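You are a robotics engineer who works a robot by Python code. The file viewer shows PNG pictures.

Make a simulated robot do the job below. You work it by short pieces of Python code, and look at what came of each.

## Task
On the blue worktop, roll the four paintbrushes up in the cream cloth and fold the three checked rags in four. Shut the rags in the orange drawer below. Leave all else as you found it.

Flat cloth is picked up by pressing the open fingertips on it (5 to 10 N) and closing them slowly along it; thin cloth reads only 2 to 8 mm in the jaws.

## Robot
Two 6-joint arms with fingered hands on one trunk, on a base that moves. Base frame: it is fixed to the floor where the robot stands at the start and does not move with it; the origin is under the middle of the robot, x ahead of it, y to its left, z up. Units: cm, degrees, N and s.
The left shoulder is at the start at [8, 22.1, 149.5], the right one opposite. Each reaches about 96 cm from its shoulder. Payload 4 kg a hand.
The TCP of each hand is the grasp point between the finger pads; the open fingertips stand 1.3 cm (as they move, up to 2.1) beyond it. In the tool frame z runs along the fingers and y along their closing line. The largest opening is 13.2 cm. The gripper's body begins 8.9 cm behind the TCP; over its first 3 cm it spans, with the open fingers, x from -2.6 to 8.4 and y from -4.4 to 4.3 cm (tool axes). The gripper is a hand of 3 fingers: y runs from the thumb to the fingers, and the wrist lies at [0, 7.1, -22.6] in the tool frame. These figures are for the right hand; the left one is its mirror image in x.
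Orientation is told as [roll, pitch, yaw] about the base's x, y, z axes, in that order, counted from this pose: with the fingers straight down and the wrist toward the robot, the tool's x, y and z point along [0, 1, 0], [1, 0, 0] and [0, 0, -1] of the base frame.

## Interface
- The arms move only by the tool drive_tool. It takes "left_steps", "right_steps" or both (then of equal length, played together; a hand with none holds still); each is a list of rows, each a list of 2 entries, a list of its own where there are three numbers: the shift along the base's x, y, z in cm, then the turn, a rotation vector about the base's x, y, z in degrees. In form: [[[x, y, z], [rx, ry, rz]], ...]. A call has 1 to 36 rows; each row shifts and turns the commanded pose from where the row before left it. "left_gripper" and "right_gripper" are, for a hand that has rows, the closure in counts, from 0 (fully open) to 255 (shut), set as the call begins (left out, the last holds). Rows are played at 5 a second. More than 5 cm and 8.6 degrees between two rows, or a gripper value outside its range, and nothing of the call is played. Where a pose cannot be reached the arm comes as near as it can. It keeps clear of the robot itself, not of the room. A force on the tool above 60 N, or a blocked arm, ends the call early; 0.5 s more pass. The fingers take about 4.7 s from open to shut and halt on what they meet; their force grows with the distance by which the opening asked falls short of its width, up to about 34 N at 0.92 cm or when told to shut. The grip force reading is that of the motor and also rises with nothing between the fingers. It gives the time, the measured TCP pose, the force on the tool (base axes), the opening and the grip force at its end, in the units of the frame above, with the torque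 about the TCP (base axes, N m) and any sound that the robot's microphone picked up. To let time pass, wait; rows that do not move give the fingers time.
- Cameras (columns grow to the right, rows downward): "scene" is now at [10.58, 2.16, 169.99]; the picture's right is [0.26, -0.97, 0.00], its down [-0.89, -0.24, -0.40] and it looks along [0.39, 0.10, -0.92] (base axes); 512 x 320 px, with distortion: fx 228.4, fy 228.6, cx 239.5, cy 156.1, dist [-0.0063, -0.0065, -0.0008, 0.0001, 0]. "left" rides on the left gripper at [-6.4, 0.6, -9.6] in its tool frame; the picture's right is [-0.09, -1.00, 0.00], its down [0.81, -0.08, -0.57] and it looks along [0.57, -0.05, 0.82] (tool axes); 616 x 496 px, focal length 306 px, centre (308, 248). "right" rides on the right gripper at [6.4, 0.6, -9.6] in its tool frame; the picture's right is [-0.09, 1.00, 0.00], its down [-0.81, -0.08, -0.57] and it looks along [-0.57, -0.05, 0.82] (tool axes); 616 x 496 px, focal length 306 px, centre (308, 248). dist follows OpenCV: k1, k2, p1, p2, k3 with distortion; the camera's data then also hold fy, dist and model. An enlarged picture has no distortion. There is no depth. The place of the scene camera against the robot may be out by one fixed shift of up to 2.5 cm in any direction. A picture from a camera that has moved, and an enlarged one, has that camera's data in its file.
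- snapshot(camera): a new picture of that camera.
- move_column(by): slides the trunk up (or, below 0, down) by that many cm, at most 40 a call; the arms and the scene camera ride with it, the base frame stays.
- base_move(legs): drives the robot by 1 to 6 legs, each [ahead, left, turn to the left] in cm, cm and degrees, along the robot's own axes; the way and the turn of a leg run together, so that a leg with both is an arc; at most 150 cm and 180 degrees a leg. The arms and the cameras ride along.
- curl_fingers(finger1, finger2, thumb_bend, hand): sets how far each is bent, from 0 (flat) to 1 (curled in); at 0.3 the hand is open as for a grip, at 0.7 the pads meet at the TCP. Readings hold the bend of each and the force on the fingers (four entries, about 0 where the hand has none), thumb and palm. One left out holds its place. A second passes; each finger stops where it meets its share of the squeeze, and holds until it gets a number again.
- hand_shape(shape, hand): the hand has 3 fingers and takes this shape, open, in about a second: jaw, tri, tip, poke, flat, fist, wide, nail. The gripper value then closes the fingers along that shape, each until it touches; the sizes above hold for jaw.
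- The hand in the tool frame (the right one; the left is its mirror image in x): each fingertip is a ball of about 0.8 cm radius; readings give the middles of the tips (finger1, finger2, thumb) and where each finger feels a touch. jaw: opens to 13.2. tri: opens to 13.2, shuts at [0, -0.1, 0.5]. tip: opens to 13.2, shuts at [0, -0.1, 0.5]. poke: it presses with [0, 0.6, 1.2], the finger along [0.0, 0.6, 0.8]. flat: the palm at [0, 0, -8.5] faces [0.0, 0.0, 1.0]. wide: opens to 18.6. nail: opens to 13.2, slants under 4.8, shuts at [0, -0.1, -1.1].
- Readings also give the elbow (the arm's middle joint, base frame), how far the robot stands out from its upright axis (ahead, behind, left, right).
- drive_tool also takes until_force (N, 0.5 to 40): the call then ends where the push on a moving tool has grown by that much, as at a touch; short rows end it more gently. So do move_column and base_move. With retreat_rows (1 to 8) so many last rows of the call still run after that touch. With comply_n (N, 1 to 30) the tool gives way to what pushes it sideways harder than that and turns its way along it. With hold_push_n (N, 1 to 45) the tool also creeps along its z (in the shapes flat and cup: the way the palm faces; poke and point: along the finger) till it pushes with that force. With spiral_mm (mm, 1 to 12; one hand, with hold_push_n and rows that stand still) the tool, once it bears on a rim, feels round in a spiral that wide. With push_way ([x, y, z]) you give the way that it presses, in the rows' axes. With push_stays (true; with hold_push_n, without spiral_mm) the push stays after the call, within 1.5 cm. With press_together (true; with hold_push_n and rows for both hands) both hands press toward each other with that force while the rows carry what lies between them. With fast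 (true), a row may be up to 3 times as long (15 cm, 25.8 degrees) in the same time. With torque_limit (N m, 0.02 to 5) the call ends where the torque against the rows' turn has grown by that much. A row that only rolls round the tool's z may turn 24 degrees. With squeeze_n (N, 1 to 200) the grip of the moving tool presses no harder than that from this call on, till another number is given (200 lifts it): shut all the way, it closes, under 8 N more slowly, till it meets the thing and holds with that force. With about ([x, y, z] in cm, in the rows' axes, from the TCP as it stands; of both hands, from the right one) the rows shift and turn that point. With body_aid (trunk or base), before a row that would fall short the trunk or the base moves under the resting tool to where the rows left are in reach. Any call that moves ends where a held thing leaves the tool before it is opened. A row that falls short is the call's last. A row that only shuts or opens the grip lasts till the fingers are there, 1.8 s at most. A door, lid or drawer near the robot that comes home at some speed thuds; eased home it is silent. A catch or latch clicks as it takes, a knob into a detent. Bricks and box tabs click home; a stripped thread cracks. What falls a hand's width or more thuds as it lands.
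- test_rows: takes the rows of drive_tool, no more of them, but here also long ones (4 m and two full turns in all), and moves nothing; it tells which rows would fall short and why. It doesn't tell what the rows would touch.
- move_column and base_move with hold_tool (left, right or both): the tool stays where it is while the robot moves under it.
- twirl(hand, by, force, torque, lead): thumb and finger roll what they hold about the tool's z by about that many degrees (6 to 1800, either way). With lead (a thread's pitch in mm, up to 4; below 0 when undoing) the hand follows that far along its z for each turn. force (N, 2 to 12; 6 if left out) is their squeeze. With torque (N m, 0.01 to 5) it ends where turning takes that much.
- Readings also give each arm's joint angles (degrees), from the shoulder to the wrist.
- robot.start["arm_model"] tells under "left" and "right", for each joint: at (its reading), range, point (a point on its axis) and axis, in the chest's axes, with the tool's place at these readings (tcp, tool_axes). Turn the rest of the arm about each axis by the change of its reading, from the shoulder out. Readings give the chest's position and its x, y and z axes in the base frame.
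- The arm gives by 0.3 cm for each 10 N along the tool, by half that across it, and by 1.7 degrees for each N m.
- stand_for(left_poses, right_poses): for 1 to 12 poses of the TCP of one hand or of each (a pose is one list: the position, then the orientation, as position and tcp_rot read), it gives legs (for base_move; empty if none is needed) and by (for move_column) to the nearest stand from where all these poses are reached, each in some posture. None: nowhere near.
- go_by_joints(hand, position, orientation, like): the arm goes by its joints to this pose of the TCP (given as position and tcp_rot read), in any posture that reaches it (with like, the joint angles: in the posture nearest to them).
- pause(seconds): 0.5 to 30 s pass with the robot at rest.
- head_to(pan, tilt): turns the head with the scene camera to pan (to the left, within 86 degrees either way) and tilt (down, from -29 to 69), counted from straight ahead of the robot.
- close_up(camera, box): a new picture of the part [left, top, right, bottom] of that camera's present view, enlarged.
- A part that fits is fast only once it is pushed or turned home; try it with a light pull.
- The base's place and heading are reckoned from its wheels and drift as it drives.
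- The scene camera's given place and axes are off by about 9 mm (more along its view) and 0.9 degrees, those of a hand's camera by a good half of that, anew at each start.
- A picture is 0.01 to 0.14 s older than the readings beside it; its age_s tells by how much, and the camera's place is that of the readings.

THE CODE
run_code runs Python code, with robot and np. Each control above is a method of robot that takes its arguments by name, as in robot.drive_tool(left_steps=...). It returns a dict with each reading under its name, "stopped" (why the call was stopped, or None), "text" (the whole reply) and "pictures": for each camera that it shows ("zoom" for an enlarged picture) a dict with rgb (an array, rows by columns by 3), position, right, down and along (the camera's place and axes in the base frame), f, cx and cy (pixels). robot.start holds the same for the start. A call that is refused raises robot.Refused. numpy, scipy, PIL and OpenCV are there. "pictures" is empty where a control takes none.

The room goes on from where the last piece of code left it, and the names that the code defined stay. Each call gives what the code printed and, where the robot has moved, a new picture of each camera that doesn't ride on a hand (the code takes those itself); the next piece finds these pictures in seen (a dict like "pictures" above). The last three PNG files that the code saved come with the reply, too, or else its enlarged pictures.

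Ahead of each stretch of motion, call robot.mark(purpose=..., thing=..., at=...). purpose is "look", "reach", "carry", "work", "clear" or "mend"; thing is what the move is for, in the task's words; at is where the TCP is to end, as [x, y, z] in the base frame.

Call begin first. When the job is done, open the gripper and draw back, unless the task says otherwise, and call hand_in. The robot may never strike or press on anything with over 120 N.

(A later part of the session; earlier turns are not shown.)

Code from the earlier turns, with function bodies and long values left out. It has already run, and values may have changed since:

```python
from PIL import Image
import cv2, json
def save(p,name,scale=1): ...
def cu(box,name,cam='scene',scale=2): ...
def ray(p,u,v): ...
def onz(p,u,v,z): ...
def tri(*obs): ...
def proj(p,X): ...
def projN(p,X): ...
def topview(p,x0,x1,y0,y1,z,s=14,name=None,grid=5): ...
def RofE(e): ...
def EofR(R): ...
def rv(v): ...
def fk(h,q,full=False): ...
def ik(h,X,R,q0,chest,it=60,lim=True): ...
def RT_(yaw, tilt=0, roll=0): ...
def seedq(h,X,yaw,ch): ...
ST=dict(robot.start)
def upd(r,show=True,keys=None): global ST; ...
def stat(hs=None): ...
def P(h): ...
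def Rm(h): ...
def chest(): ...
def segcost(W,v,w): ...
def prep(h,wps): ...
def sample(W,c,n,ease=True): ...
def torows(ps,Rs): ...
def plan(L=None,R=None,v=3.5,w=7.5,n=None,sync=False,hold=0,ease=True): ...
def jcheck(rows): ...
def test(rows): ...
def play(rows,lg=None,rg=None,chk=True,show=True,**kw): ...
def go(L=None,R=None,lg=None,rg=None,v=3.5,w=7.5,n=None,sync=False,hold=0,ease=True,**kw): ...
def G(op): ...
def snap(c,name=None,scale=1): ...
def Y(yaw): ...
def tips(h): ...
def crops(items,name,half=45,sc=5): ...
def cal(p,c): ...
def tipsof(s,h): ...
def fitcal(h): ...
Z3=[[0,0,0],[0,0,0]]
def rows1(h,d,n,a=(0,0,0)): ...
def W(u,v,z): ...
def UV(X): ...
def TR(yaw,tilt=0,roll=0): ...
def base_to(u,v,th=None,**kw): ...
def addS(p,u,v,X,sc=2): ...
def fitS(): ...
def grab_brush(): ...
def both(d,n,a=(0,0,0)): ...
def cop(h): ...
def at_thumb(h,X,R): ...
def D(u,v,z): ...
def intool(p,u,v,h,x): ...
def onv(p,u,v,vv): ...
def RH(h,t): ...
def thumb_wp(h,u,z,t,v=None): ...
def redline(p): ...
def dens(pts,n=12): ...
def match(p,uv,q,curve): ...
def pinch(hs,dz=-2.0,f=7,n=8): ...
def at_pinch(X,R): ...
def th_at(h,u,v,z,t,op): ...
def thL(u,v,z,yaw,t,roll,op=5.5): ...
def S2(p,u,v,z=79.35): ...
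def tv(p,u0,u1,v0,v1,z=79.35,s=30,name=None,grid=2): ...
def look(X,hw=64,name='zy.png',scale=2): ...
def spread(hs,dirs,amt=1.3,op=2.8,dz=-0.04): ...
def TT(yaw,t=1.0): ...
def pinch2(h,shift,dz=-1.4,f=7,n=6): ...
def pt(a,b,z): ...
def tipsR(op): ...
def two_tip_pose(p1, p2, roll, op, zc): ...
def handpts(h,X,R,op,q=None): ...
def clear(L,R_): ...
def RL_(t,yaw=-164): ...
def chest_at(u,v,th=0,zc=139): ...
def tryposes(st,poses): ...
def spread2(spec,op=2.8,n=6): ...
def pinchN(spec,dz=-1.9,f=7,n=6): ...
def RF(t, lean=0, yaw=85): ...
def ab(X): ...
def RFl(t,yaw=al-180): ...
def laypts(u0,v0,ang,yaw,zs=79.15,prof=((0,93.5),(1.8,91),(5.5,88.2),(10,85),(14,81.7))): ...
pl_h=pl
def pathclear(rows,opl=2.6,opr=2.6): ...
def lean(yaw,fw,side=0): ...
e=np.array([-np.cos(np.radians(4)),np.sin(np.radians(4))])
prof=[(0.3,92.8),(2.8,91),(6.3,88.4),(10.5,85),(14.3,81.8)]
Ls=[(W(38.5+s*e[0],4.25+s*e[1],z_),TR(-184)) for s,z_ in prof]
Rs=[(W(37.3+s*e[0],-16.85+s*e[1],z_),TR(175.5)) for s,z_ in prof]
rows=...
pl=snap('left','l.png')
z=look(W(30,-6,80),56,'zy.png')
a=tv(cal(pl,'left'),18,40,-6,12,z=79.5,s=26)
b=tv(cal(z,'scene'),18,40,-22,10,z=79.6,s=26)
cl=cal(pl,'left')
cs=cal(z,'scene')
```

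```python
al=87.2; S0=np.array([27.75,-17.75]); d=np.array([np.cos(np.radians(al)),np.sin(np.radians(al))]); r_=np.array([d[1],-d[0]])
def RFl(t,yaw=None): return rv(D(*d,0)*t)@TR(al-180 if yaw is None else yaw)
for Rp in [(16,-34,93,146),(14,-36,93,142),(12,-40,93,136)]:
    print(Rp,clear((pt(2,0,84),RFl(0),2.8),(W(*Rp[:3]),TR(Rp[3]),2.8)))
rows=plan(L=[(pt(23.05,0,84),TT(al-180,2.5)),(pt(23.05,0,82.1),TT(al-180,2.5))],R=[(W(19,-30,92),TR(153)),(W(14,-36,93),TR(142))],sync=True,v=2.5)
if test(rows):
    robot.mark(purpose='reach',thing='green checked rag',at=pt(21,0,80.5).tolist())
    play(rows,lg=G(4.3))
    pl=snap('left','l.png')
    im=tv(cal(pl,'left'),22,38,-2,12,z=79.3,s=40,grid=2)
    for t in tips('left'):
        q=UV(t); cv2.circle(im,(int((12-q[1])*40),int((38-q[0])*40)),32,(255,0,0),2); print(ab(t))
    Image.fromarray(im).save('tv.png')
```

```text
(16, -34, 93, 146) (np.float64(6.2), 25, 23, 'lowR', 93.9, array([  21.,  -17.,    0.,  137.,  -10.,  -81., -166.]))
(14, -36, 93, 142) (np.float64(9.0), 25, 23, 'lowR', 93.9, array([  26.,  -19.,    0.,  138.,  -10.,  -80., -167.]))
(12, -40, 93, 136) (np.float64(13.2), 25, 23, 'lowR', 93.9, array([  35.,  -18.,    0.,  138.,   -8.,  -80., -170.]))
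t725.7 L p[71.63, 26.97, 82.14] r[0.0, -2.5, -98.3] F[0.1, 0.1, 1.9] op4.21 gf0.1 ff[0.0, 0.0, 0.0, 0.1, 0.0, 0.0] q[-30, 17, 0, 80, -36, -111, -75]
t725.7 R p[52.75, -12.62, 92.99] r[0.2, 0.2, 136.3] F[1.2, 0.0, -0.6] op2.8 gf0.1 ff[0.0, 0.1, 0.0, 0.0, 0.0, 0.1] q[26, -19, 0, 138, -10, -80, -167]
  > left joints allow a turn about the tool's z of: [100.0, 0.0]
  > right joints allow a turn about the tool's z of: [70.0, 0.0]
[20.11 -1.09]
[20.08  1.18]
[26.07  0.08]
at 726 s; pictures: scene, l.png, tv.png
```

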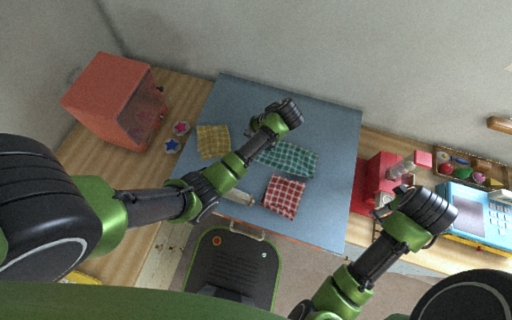

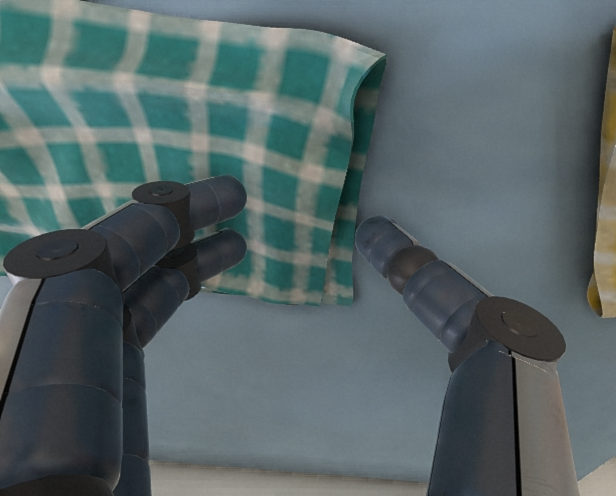

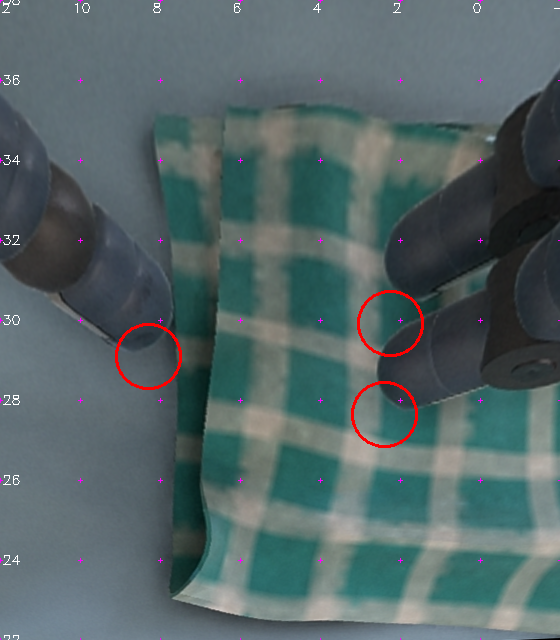

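```python
pinch2('left',D(*(-d*2.0),0),dz=-2.0,n=9)
pl=snap('left','l.png'); print([ab(t) for t in tips('left')])
```

```text
STOPPED: stopped in row 5 (left hand): the force on the tool changed by as much as was asked; the commanded pose now lies on the row's line, as far along as the tool got
  > left joints allow a turn about the tool's z of: [100.0, -10.0]
  > stopped in row 5 (left hand): the force on the tool changed by as much as was asked; the commanded pose now lies on the row's line, as far along as the tool got
  > left joints allow a turn about the tool's z of: [100.0, -10.0]
cop (array([-0.38,  0.77,  7.4 ]), array([-0.94,  1.8 ])) [array([27.63,  2.4 , 80.28]), array([29.9 ,  2.26, 80.18]), array([29.03,  8.37, 80.05])]
t731.0 L p[71.37, 24.91, 80.64] r[0.1, -2.5, -98.4] F[0.8, 1.5, 5.8] op0.0 gf6.8 ff[0.0, 0.0, 0.0, 0.0, 1.1, 0.1] q[-32, 19, 0, 76, -35, -109, -71]
  > left joints allow a turn about the tool's z of: [100.0, -10.0]
[array([20.54, -1.11]), array([20.71,  1.3 ]), array([22.27,  0.12])]
at 731 s; pictures: scene, l.png
```

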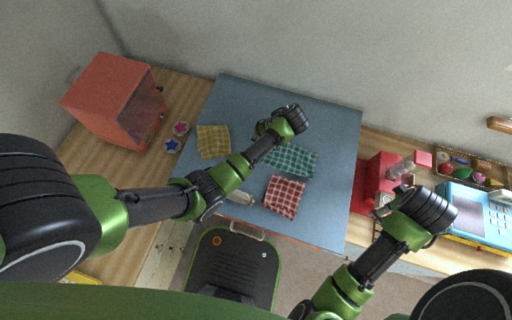

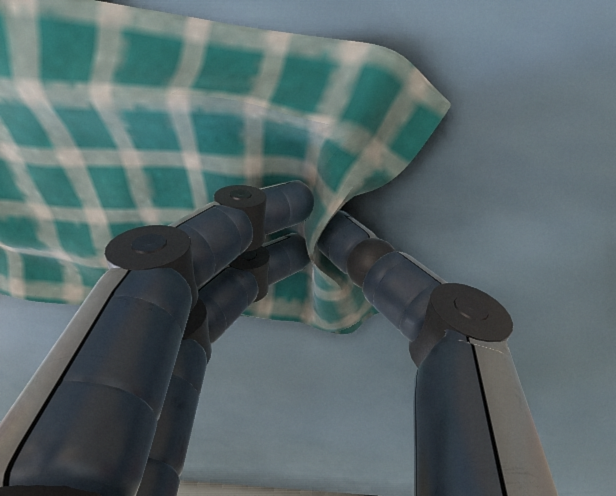

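```python
robot.mark(purpose='work',thing='green checked rag',at=pt(5.9,0,82.8).tolist())
rows=plan(L=[(pt(20.6,0,82.3),TT(al-180,2)),(pt(18.5,0,84.6),RFl(-3)),(pt(15,0,85.6),RFl(-4))],v=1.6)
jcheck(rows)
play(rows,lg=255,squeeze_n=20)
pl=snap('left','l.png'); pr=snap('right','r.png')
z=look(W(29,-4,80),56,'zy.png')
```

```text
jc left 8 min [ -40.   19.    0.   76.  -39. -116.  -72.] max [ -32.   23.    0.   79.  -35. -110.  -67.] minabsJ6 110.0 err 0.0
TEST: left hand would fall short: row 6 (row 6: joint 5 at its end (1 is at the shoulder); short by 0.7 cm and 0.0 degrees; the last pose is in reach with the trunk moved by 5.0 cm; with body_aid the robot looks for a place from which the rows are in reach)
left fingertips at the last pose, as now bent (base frame): [[69.2, 18.9, 84.7], [71.6, 18.7, 84.9], [70.6, 20.5, 84.9]]
Traceback (most recent call last):
  File "code247", line 4, in <module>
    play(rows,lg=255,squeeze_n=20)
    ~~~~^^^^^^^^^^^^^^^^^^^^^^^^^^
  File "code9", line 64, in play
    if chk and not test(part): raise RuntimeError('falls short')
                               ^^^^^^^^^^^^^^^^^^^^^^^^^^^^^^^^^
RuntimeError: falls short
at 731 s; pictures: scene
```

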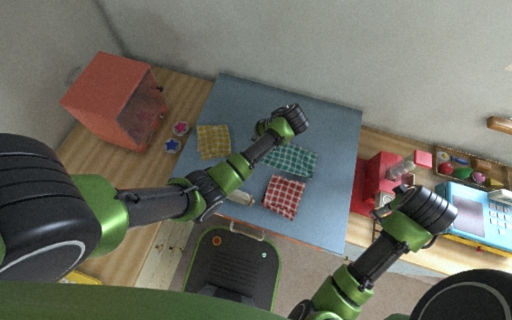

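```python
rows=plan(L=[(pt(20.6,0,82.3),RFl(-3)),(pt(18.5,0,84.6),RFl(-8)),(pt(15,0,85.6),RFl(-10))],v=1.6)
jcheck(rows)
play(rows,lg=255,squeeze_n=20)
pl=snap('left','l.png'); pr=snap('right','r.png')
z=look(W(29,-4,80),56,'zy.png')
```

```text
jc left 8 min [ -41.   17.    0.   76.  -41. -114.  -71.] max [ -33.   20.    0.   83.  -36. -110.  -64.] minabsJ6 110.0 err 0.0
t733.4 L p[70.38, 19.05, 85.38] r[9.7, 0.1, -98.1] F[0.7, 0.3, 1.5] op0.0 gf20.2 ff[0.1, 0.0, 0.0, 0.0, 0.0, 0.0] q[-42, 20, 0, 82, -41, -114, -63]
  > left joints allow a turn about the tool's z of: [110.0, 0.0]
at 733 s; pictures: scene, l.png, r.png, zy.png
```

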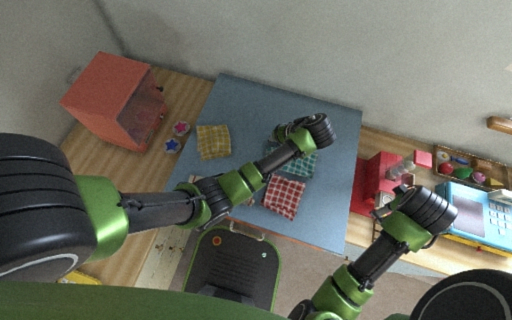

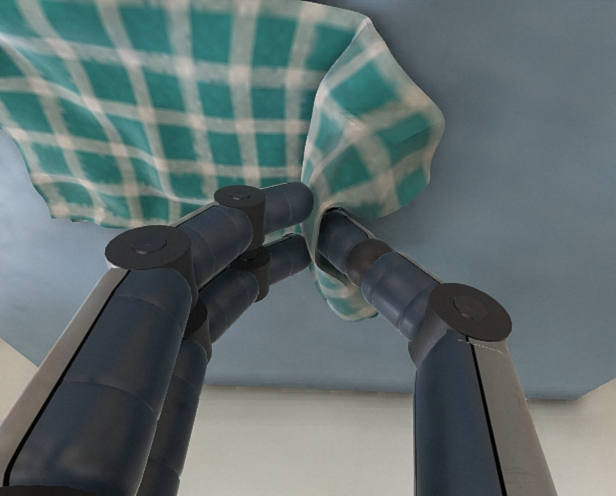

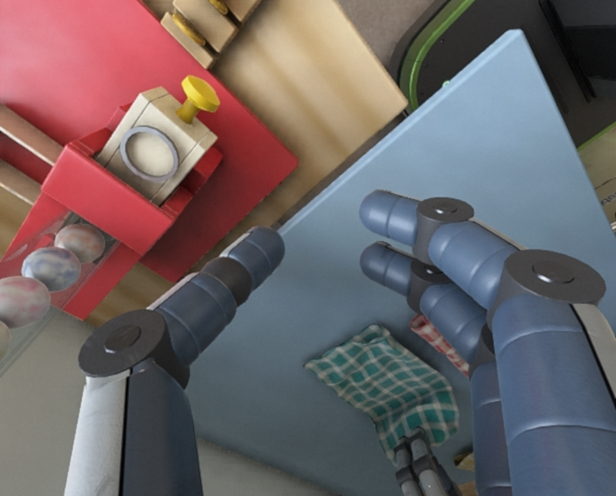

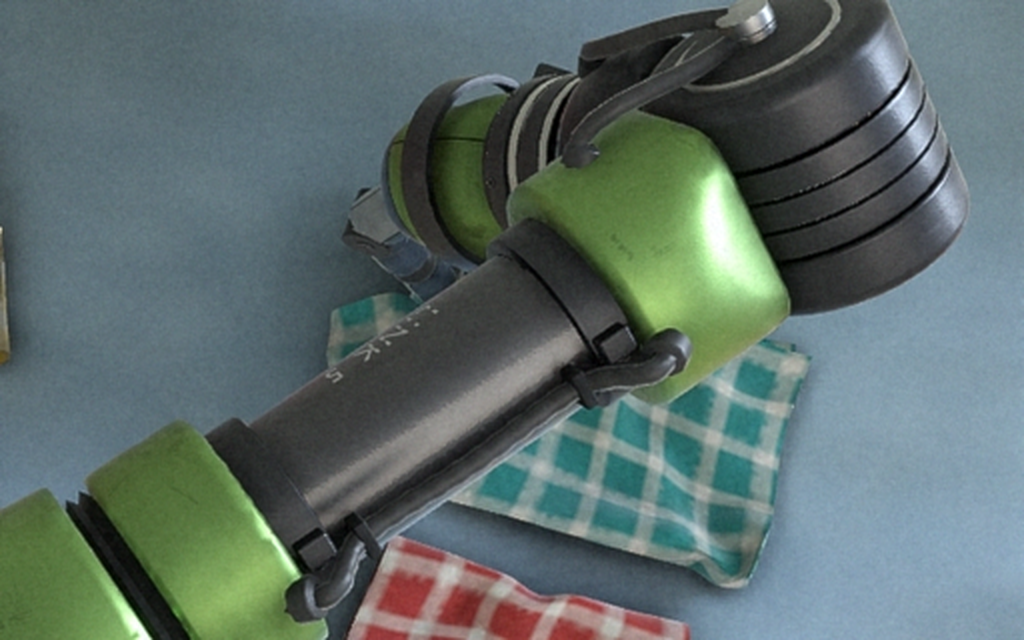

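```python
rows=plan(L=[(pt(11.5,0,85.0),RFl(-9)),(pt(8.8,0,83.8),RFl(-6)),(pt(6.8,0,83.0),RFl(-4))],v=1.5)
jcheck(rows); print(min(pathclear(rows,0,2.8)))
play(rows)
pl=snap('left','l.png')
z=look(W(29,-10,80),48,'zy.png')
a=tv(cal(pl,'left'),18,38,-22,2,z=79.8,s=26); b=tv(cal(z,'scene'),18,38,-22,2,z=79.7,s=26)
Image.fromarray(np.hstack([a,b])).save('tv.png')
```

```text
jc left 8 min [ -47.   20.    0.   58.  -41. -114.  -63.] max [ -42.   32.    0.   80.  -34. -112.  -55.] minabsJ6 112.0 err 0.0
11.9
t735.5 L p[69.19, 10.99, 83.01] r[4.1, -0.3, -98.3] F[0.3, 0.5, 1.7] op0.0 gf20.0 ff[0.0, 0.0, 0.0, 0.0, 0.1, 0.1] q[-47, 31, 0, 60, -34, -113, -55]
  > left joints allow a turn about the tool's z of: [120.0, 0.0]
at 736 s; pictures: scene, l.png, zy.png, tv.png
```

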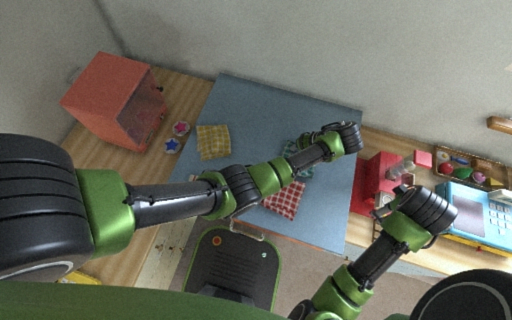

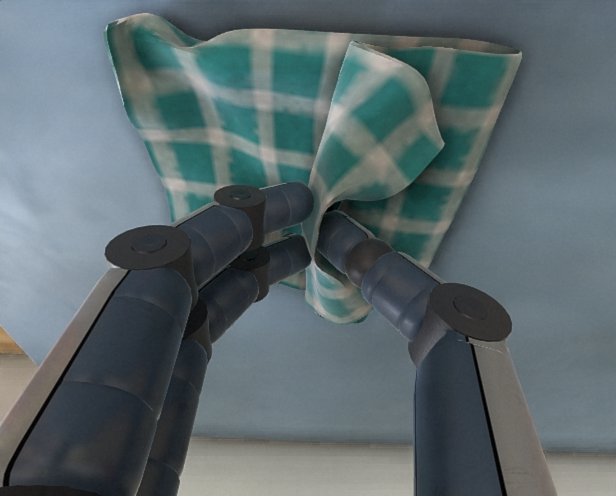

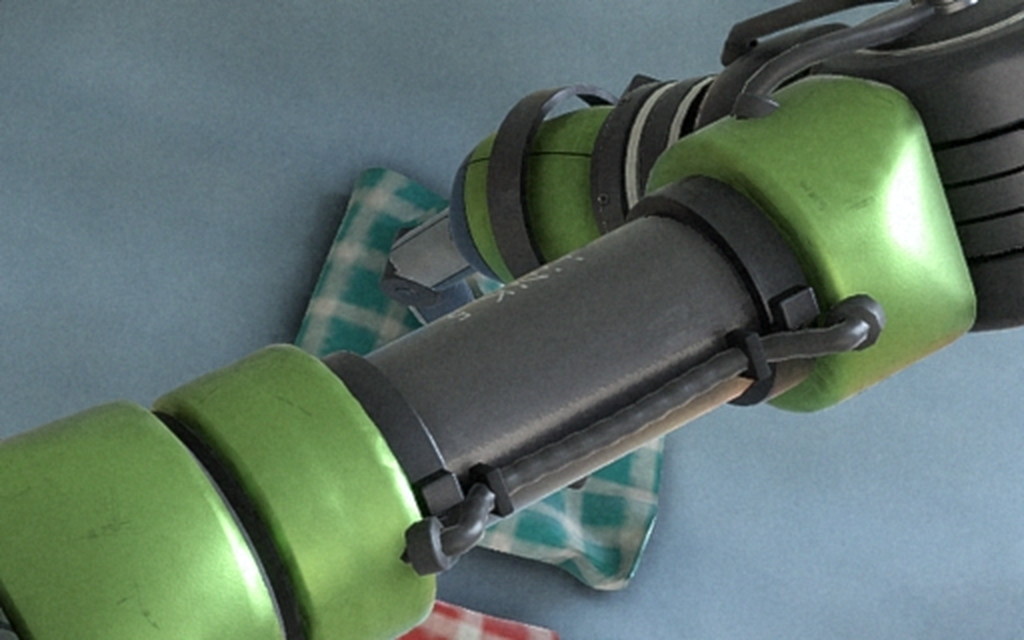

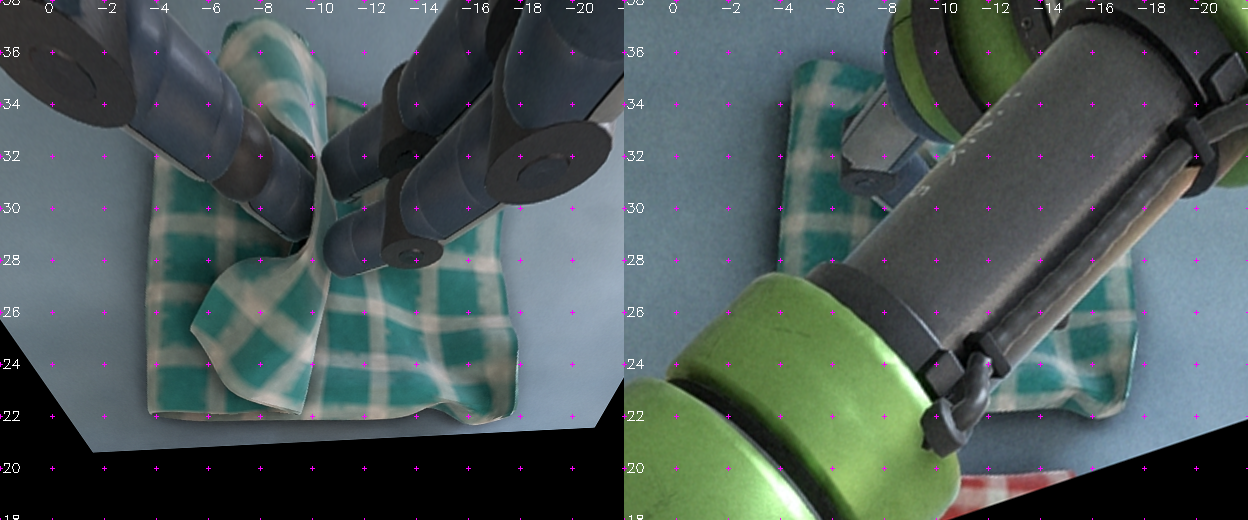

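```python
rows=plan(L=[(pt(4.25,0,82.7),RFl(-4)),(pt(3.7,0,82.2),RFl(-4))],v=1.0); jcheck(rows)
r2={'left':rows['left']+rows1('left',D(*(-d*2.9),0),6)['left']}
if test(r2):
    play(rows)
    pl0=snap('left')
    robot.mark(purpose='clear',thing='green checked rag',at=pt(9,0,85.5).tolist())
    play(rows1('left',D(*(-d*2.9),0),6),lg=G(2.8))
    rows=plan(L=[(pt(0.6,0,85),RFl(-8)),(pt(9,0,85.3),RFl(-8))],v=2.2); jcheck(rows)
    play(rows)
    pl=snap('left','l.png'); pr=cu([280,290,480,450],'a.png','right',1.4)
    z=look(W(29,-10,80),48)
    a=tv(cal(pl,'left'),18,38,-22,2,z=79.8,s=26); b=tv(cal(z,'scene'),18,38,-22,2,z=79.7,s=26)
    Image.fromarray(np.hstack([a,b])).save('tv.png')
```

```text
jc left 6 min [ -49.   32.    0.   48.  -34. -112.  -54.] max [ -47.   37.    0.   58.  -32. -110.  -50.] minabsJ6 110.0 err 0.0
t737.3 L p[68.8, 7.85, 82.18] r[3.9, 0.2, -98.3] F[0.8, 0.4, 1.4] op0.0 gf20.3 ff[0.0, 0.0, 0.1, 0.1, 0.0, 0.1] q[-49, 37, 0, 48, -32, -110, -50]
  > left joints allow a turn about the tool's z of: [120.0, -20.0]
t738.9 L p[68.37, 4.96, 82.21] r[3.9, 0.2, -98.3] F[0.8, 0.4, 1.4] op2.77 gf0.1 ff[0.0, 0.0, 0.1, 0.0, 0.0, 0.1] q[-51, 43, 0, 38, -31, -107, -45]
  > left joints allow a turn about the tool's z of: [120.0, -220.0]
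  jc left 8 min [ -52.   27.    0.   42.  -38. -115.  -58.] max [ -46.   42.    0.   70.  -32. -109.  -46.] minabsJ6 109.0 err 0.0
t740.9 L p[69.47, 13.14, 85.24] r[7.9, -0.1, -98.3] F[0.3, -0.3, 1.4] op2.76 gf0.0 ff[0.0, 0.1, 0.0, 0.0, 0.1, 0.0] q[-46, 26, 0, 71, -38, -115, -58]
  > left joints allow a turn about the tool's z of: [110.0, 0.0]
at 741 s; pictures: scene, a.png, zy.png, tv.png
```

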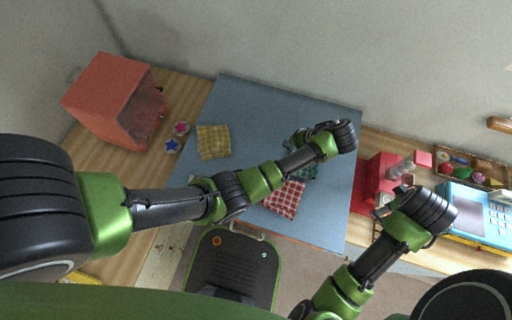

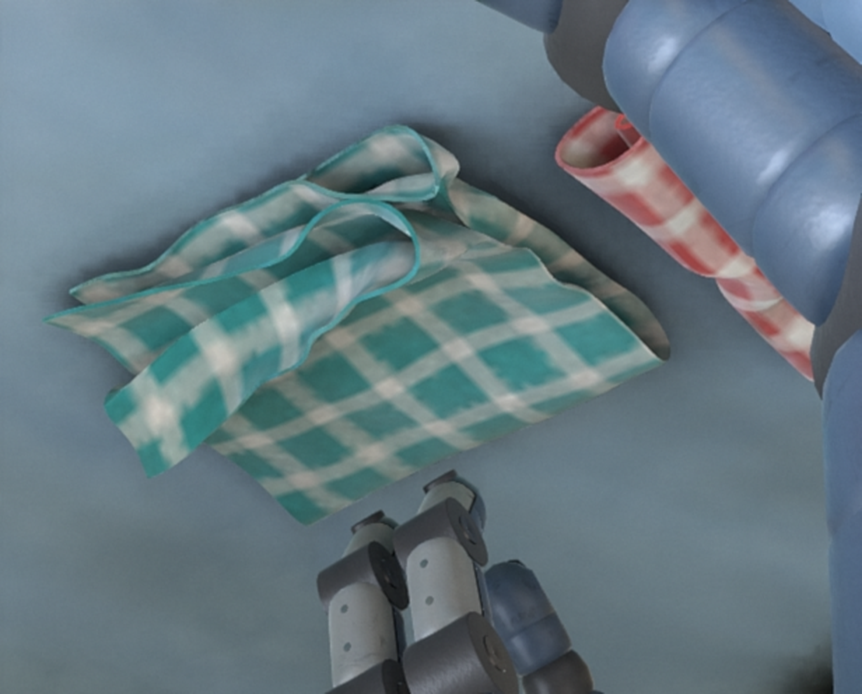

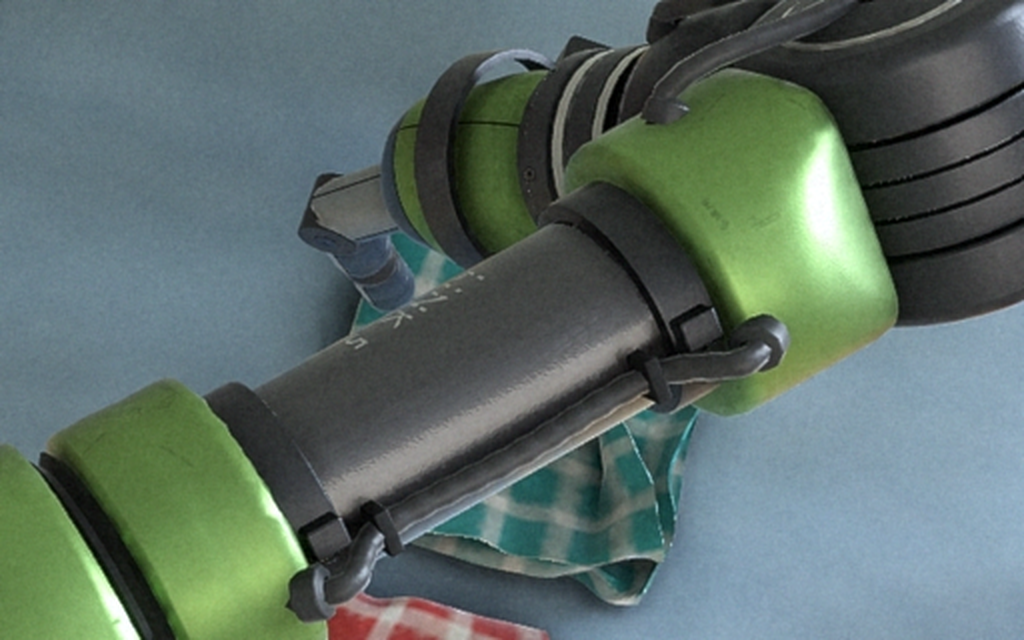

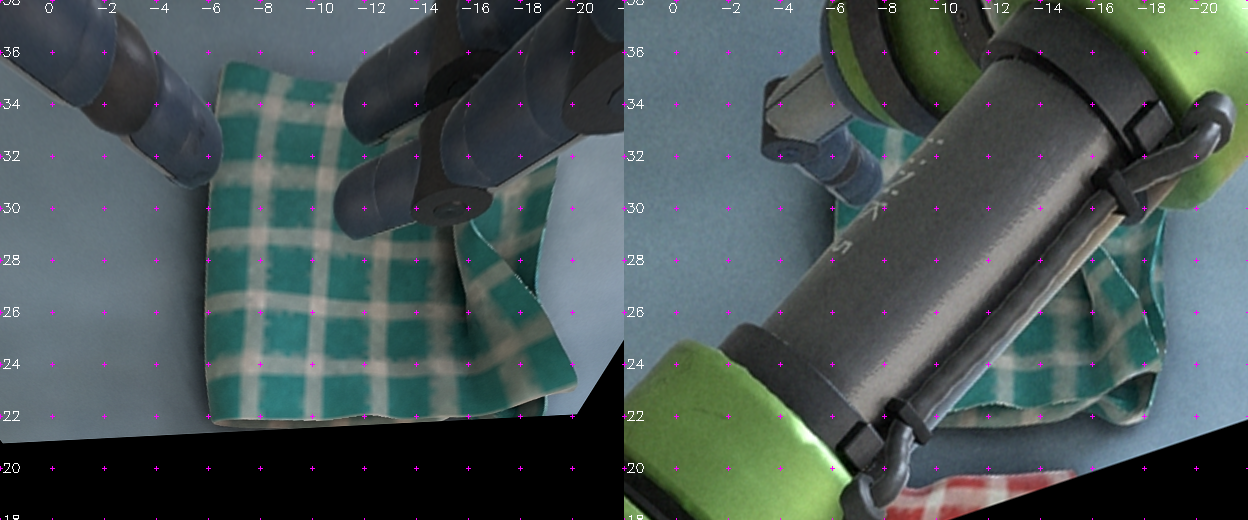

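```python
robot.mark(purpose='reach',thing='green checked rag',at=pt(8.8,.3,80.7).tolist())
go(L=[(pt(10.45,.3,83.6),TT(al-180,4)),(pt(10.45,.3,82.6),TT(al-180,4.5))],lg=G(3.4),v=1.5)
pl=snap('left','l.png'); print([ab(t) for t in tips('left')])
im=tv(cal(pl,'left'),20,38,-16,0,z=80.2,s=36,grid=2)
for t in tips('left'):
    q=UV(t); cv2.circle(im,(int((0-q[1])*36),int((38-q[0])*36)),29,(255,0,0),2)
Image.fromarray(im).save('tv.png')
```

```text
t742.4 L p[70.1, 14.43, 82.62] r[0.4, -4.3, -98.4] F[0.5, 0.1, 1.2] op3.33 gf0.1 ff[0.0, 0.0, 0.0, 0.0, 0.0, 0.1] q[-42, 28, 0, 65, -31, -112, -61]
  > left joints allow a turn about the tool's z of: [110.0, 0.0]
[array([ 7.95, -0.78]), array([7.89, 1.64]), array([13.01,  0.39])]
at 742 s; pictures: scene, l.png, tv.png
```

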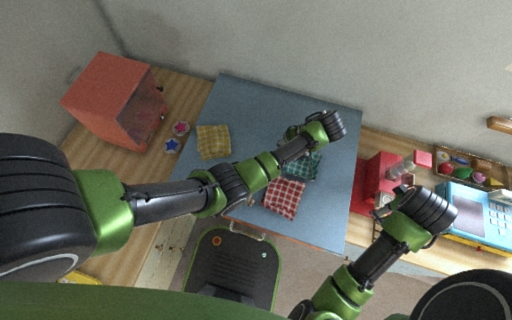

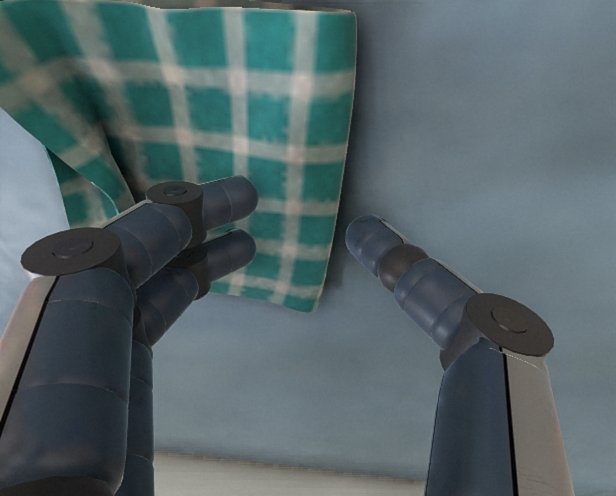

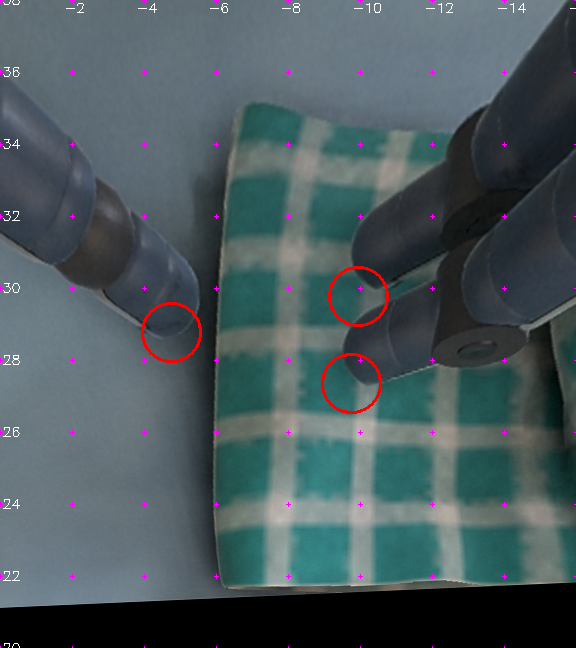

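```python
play(rows1('left',D(*(-d*.15),-2.4),6),until_force=4,show=False)
play({'left':[Z3]*4},hold_push_n=7,chk=False,show=False)
print(cop('left'),[UV(t) for t in tips('left')])
play({'left':rows1('left',D(*(-d*1.7),0),7)['left']+[Z3]*3},lg=255,hold_push_n=7,squeeze_n=7,chk=False)
pl=snap('left','l.png'); pr=cu([280,290,480,450],'a.png','right',1.4); print([ab(t) for t in tips('left')])
```

```text
STOPPED: stopped in row 6 (left hand): the force on the tool changed by as much as was asked; the commanded pose now lies on the row's line, as far along as the tool got
  > left joints allow a turn about the tool's z of: [110.0, -10.0]
  > stopped in row 6 (left hand): the force on the tool changed by as much as was asked; the commanded pose now lies on the row's line, as far along as the tool got
  > left joints allow a turn about the tool's z of: [110.0, -10.0]
(array([0.33, 1.74, 6.5 ]), array([-1.87,  0.71])) [array([27.39, -9.87, 80.24]), array([ 29.67, -10.05,  80.38]), array([28.81, -4.89, 80.04])]
t747.6 L p[69.91, 12.55, 80.65] r[0.5, -4.4, -98.4] F[0.5, -0.2, 6.3] op0.2 gf6.7 ff[0.0, 0.0, 0.1, 0.1, 0.0, 0.0] q[-43, 31, 0, 57, -30, -108, -57]
  > left joints allow a turn about the tool's z of: [110.0, -20.0]
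[array([ 8.31, -0.81]), array([8.19, 1.61]), array([10.03,  0.43])]
at 748 s; pictures: scene, l.png, a.png
```

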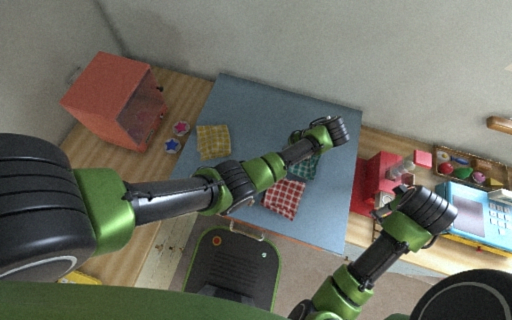

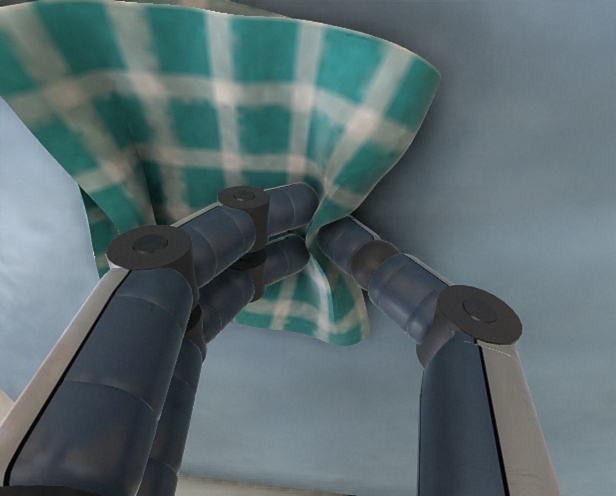

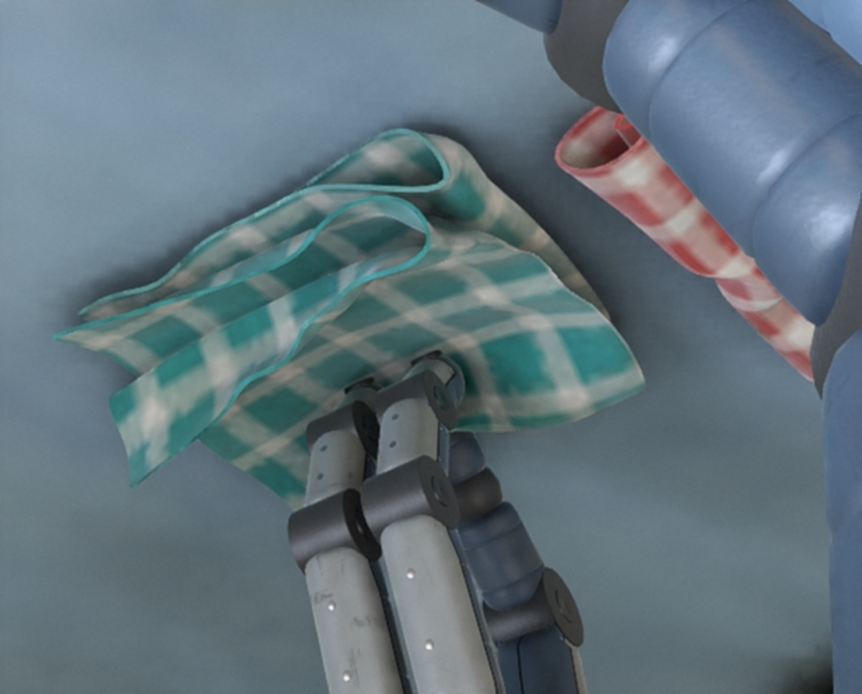

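```python
robot.mark(purpose='carry',thing='green checked rag',at=W(27,0,96).tolist())
rows=plan(L=[(pt(8.6,.35,82.3),TT(-94,4)),(pt(7.5,.6,85),TT(-102,2)),(W(29.5,-10,90),TR(-128)),(W(29.5,-7,95),TR(-152)),(W(27,0,96),TR(-178))],v=2.5,w=7,hold=2)
jcheck(rows)
if test(rows):
    play(rows,lg=255,squeeze_n=20)
    pl=snap('left','l.png'); pr=snap('right','r.png')
    z=look(W(27,0,90),40,'zy.png')
```

```text
jc left 17 min [ -45.   11.    0.   59.  -41. -111. -152.] max [-35.  31.   0. 112. -21. -89. -59.] minabsJ6 89.0 err 0.0
t751.3 L p[69.09, 22.04, 95.84] r[-0.2, -0.3, 176.3] F[0.4, -0.2, 1.2] op0.27 gf19.7 ff[0.0, 0.0, 0.1, 0.0, 0.0, 0.1] q[-35, 11, 0, 113, -21, -89, -152]
  > left joints allow a turn about the tool's z of: [20.0, -50.0]
at 752 s; pictures: scene, l.png, r.png, zy.png
```

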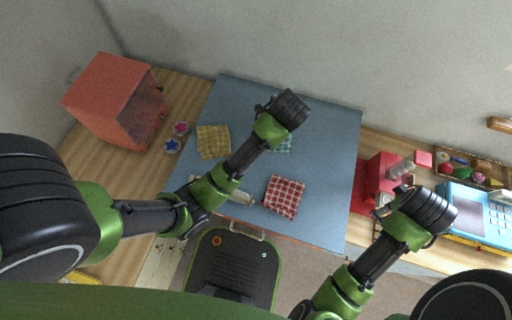

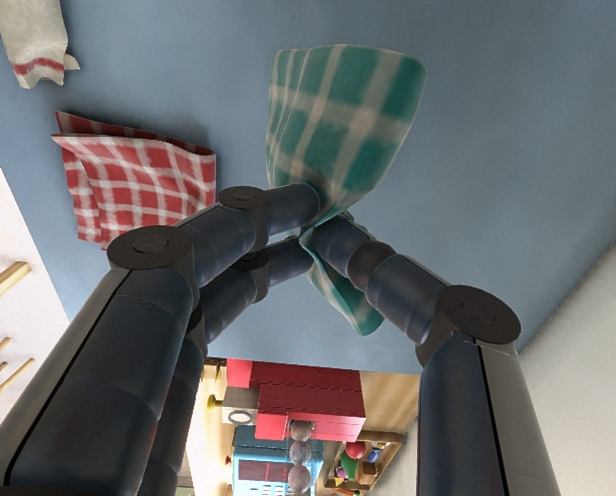

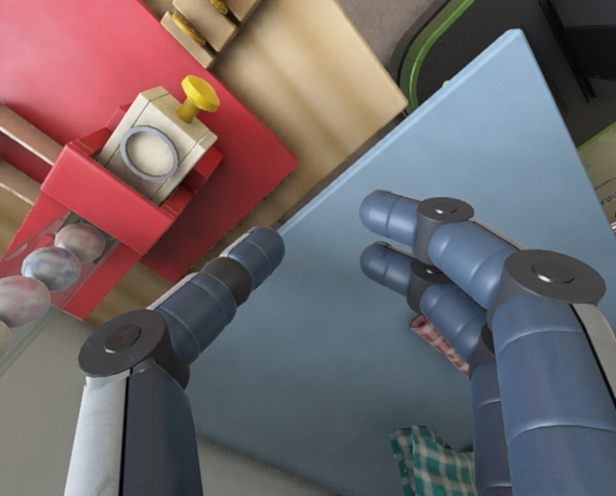

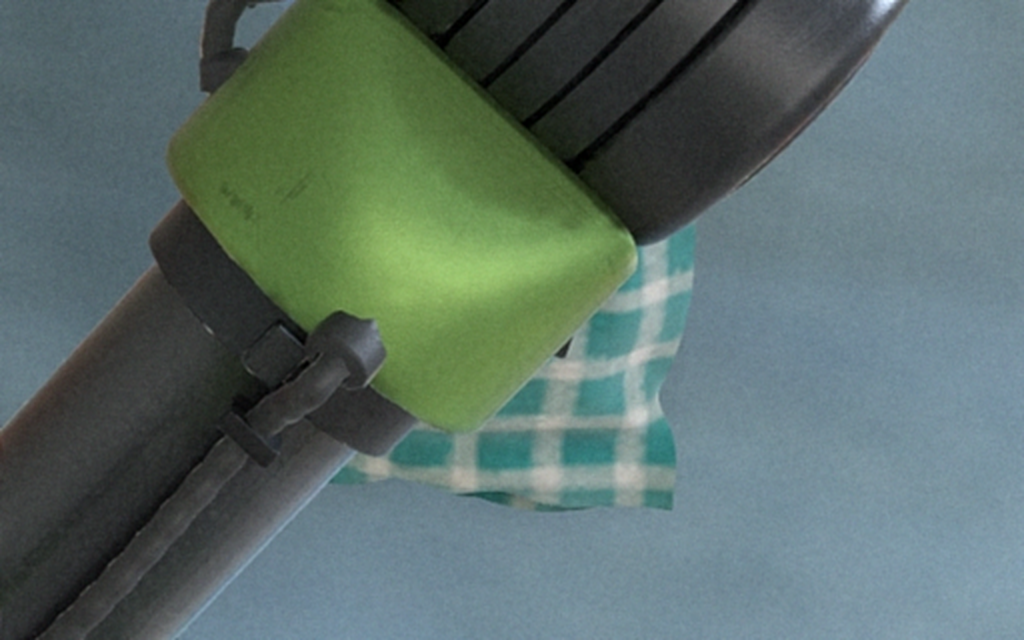

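```python
im=Image.fromarray(pl_h['rgb']).crop((220,0,320,110)).resize((800,880),Image.BICUBIC); im.save('a.png')
zh2=look(W(-3,0,74),32,'b.png',2)
zr=cu([380,20,540,150],'c.png','right',1.3)
```

```text
at 752 s; pictures: a.png, b.png, c.png
```

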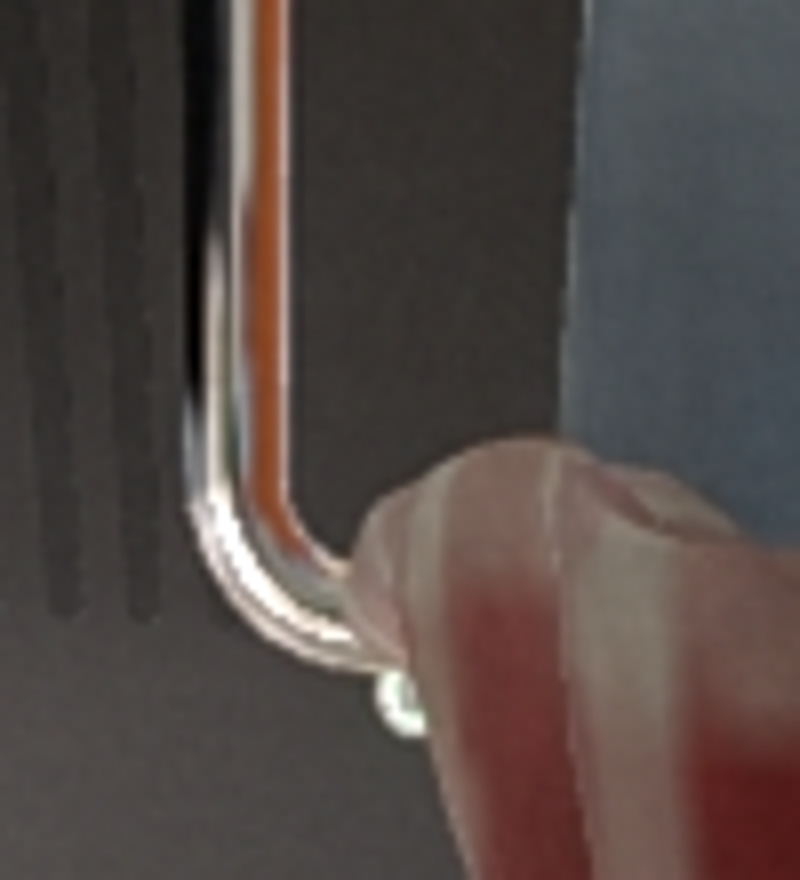

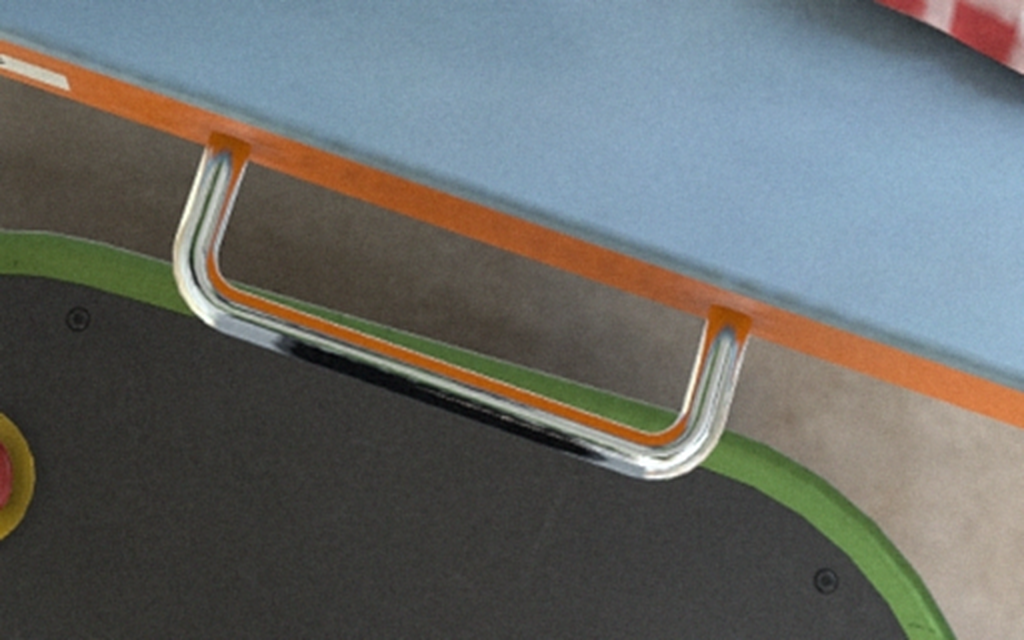

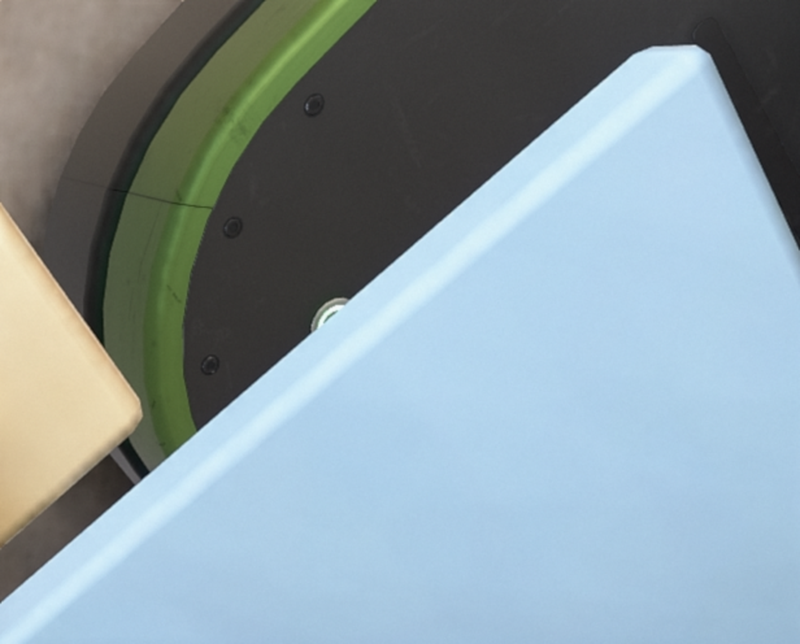

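```python
ch=cal(pl_h,'left'); cs=cal(zh2,'scene')
for zz in (71,72,73,74,75):
    print(zz,'hand bar',UV(onz(ch,220+236/8,200/8,zz)),'corner',UV(onz(ch,220+265/8,590/8,zz)),'| scene bar',UV(onz(cs,430/2,378/2,zz)),'cornerR',UV(onz(cs,690/2,447/2,zz)),'legs',UV(onz(cs,228/2,140/2,zz)),UV(onz(cs,730/2,313/2,zz)))
print('edge',UV(onz(ch,220+570/8,200/8,79)),UV(onz(cs,480/2,180/2,79)),UV(ch['position']))
print('dia',np.linalg.norm(onz(ch,220+183/8,25,73)-onz(ch,220+290/8,25,73)))
```

```text
71 hand bar [-4.06 -2.89 71.  ] corner [-3.75 -6.49 71.  ] | scene bar [-3.5   0.04 71.  ] cornerR [-3.05 -6.17 71.  ] legs [ 0.14  6.28 71.  ] [ 0.12 -6.25 71.  ]
72 hand bar [-3.9  -2.88 72.  ] corner [-3.6  -6.37 72.  ] | scene bar [-3.59  0.06 72.  ] cornerR [-3.14 -6.08 72.  ] legs [ 0.01  6.23 72.  ] [-0.01 -6.16 72.  ]
73 hand bar [-3.73 -2.87 73.  ] corner [-3.44 -6.25 73.  ] | scene bar [-3.67  0.08 73.  ] cornerR [-3.23 -5.99 73.  ] legs [-0.12  6.18 73.  ] [-0.14 -6.07 73.  ]
74 hand bar [-3.57 -2.87 74.  ] corner [-3.29 -6.13 74.  ] | scene bar [-3.76  0.11 74.  ] cornerR [-3.33 -5.9  74.  ] legs [-0.24  6.14 74.  ] [-0.27 -5.98 74.  ]
75 hand bar [-3.4  -2.86 75.  ] corner [-3.13 -6.01 75.  ] | scene bar [-3.85  0.13 75.  ] cornerR [-3.42 -5.81 75.  ] legs [-0.37  6.09 75.  ] [-0.39 -5.89 75.  ]
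edge [-0.1  -2.56 79.  ] [ 0.04  0.42 79.  ] [  1.24  -2.68 103.08]
dia 1.065824565142677
at 752 s; pictures: none, as the robot has not moved
```

```python
qr=np.array(ST['right_joint angles'])
for Dd in (44,47,50):
  for zc in (139,):
    st=chest_at(-Dd,-.8,0,zc)
    for fw in (30,45):
        q=np.array([-20,-10,0,90,-40,-50,-140.]);out=[]
        for u in (-3.5,-12,-20,-28.5):
            q,e=ik('right',W(u,-1,73.2),lean(180,fw),q,st,lim=False); out.append([int(x) for x in q])
        print(Dd,zc,fw,out)
print(robot.start['arm_model']['right']['range'])
for Dd in (44,47):
    tryposes((-Dd,-.8,0,139),[('left',(30.3,25,80.7),-162),('left',(-20,16,85),-178),('left',(-7,16,73),-178),('left',(-20,0,85),-180),('left',(-7,0,73),-180),('right',(-20,-16,85),176),('right',(-7,-16,73),176),('right',(18,-9,80.7),178)])
```

```text
44 139 30 [[-55, -13, 0, 88, -75, -52, -86], [-73, -19, 0, 93, -74, -69, -79], [-93, -20, 0, 94, -69, -87, -73], [-114, -17, 0, 91, -63, -105, -66]]
44 139 45 [[-62, -12, 0, 78, -97, -62, -65], [-81, -16, 0, 81, -88, -80, -65], [-102, -16, 0, 81, -79, -99, -63], [-121, -11, 0, 77, -71, -115, -60]]
47 139 30 [[-50, -11, 0, 86, -75, -48, -88], [-66, -17, 0, 91, -75, -62, -82], [-85, -20, 0, 93, -71, -80, -75], [-107, -19, 0, 93, -65, -99, -68]]
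47 139 45 [[-56, -10, 0, 76, -99, -57, -64], [-74, -15, 0, 81, -91, -73, -65], [-94, -16, 0, 81, -83, -92, -64], [-115, -13, 0, 79, -74, -110, -61]]
50 139 30 [[-46, -8, 0, 83, -75, -44, -89], [-60, -15, 0, 90, -75, -57, -84], [-77, -19, 0, 93, -73, -73, -78], [-99, -20, 0, 93, -67, -93, -71]]
50 139 45 [[-51, -8, 0, 74, -102, -52, -63], [-67, -14, 0, 79, -94, -67, -65], [-87, -17, 0, 81, -86, -85, -65], [-108, -15, 0, 80, -77, -104, -62]]
[[-107.0, 107.0], [-66.0, 124.0], [0.0, 0.0], [2.0, 147.0], [-164.0, 164.0], [-115.0, 115.0], [-172.0, 172.0]]
   l (30.3, 25, 80.7) -162 [   2.   39.    0.   42.  -15.  -43. -156.] 0.0
   l (-20, 16, 85) -178 [ -31.  -45.    0.  137.  -24.  -60. -141.] 0.0
   l (-7, 16, 73) -178 [ -14.  -23.    0.  106.  -14.  -46. -158.] 0.0
   l (-20, 0, 85) -180 [ -67.  -23.    0.  127.  -36.  -86. -117.] 0.0
   l (-7, 0, 73) -180 [ -44.  -11.    0.   97.  -31.  -59. -127.] 0.0
   r (-20, -16, 85) 176 [ -40.  -43.    0.  137.  -29.  -66. -131.] 0.0
   r (-7, -16, 73) 176 [ -19.  -22.    0.  106.  -20.  -48. -149.] 0.0
   r (18, -9, 80.7) 178 [ -17.   17.    0.   77.  -14.  -57. -157.] 0.0
   l (30.3, 25, 80.7) -162 [   2.   53.    0.   15.  -20.  -31. -150.] 0.2
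   l (-20, 16, 85) -178 [ -24.  -40.    0.  136.  -19.  -60. -150.] 0.0
   l (-7, 16, 73) -178 [ -12.  -18.    0.  103.  -12.  -47. -161.] 0.0
   l (-20, 0, 85) -180 [ -60.  -21.    0.  125.  -34.  -83. -122.] 0.0
   l (-7, 0, 73) -180 [ -40.   -8.    0.   94.  -29.  -58. -130.] 0.0
   r (-20, -16, 85) 176 [ -32.  -38.    0.  135.  -25.  -65. -140.] 0.0
   r (-7, -16, 73) 176 [ -17.  -17.    0.  103.  -18.  -49. -152.] 0.0
   r (18, -9, 80.7) 178 [ -16.   22.    0.   70.  -14.  -54. -158.] 0.0
at 752 s; pictures: none, as the robot has not moved
```

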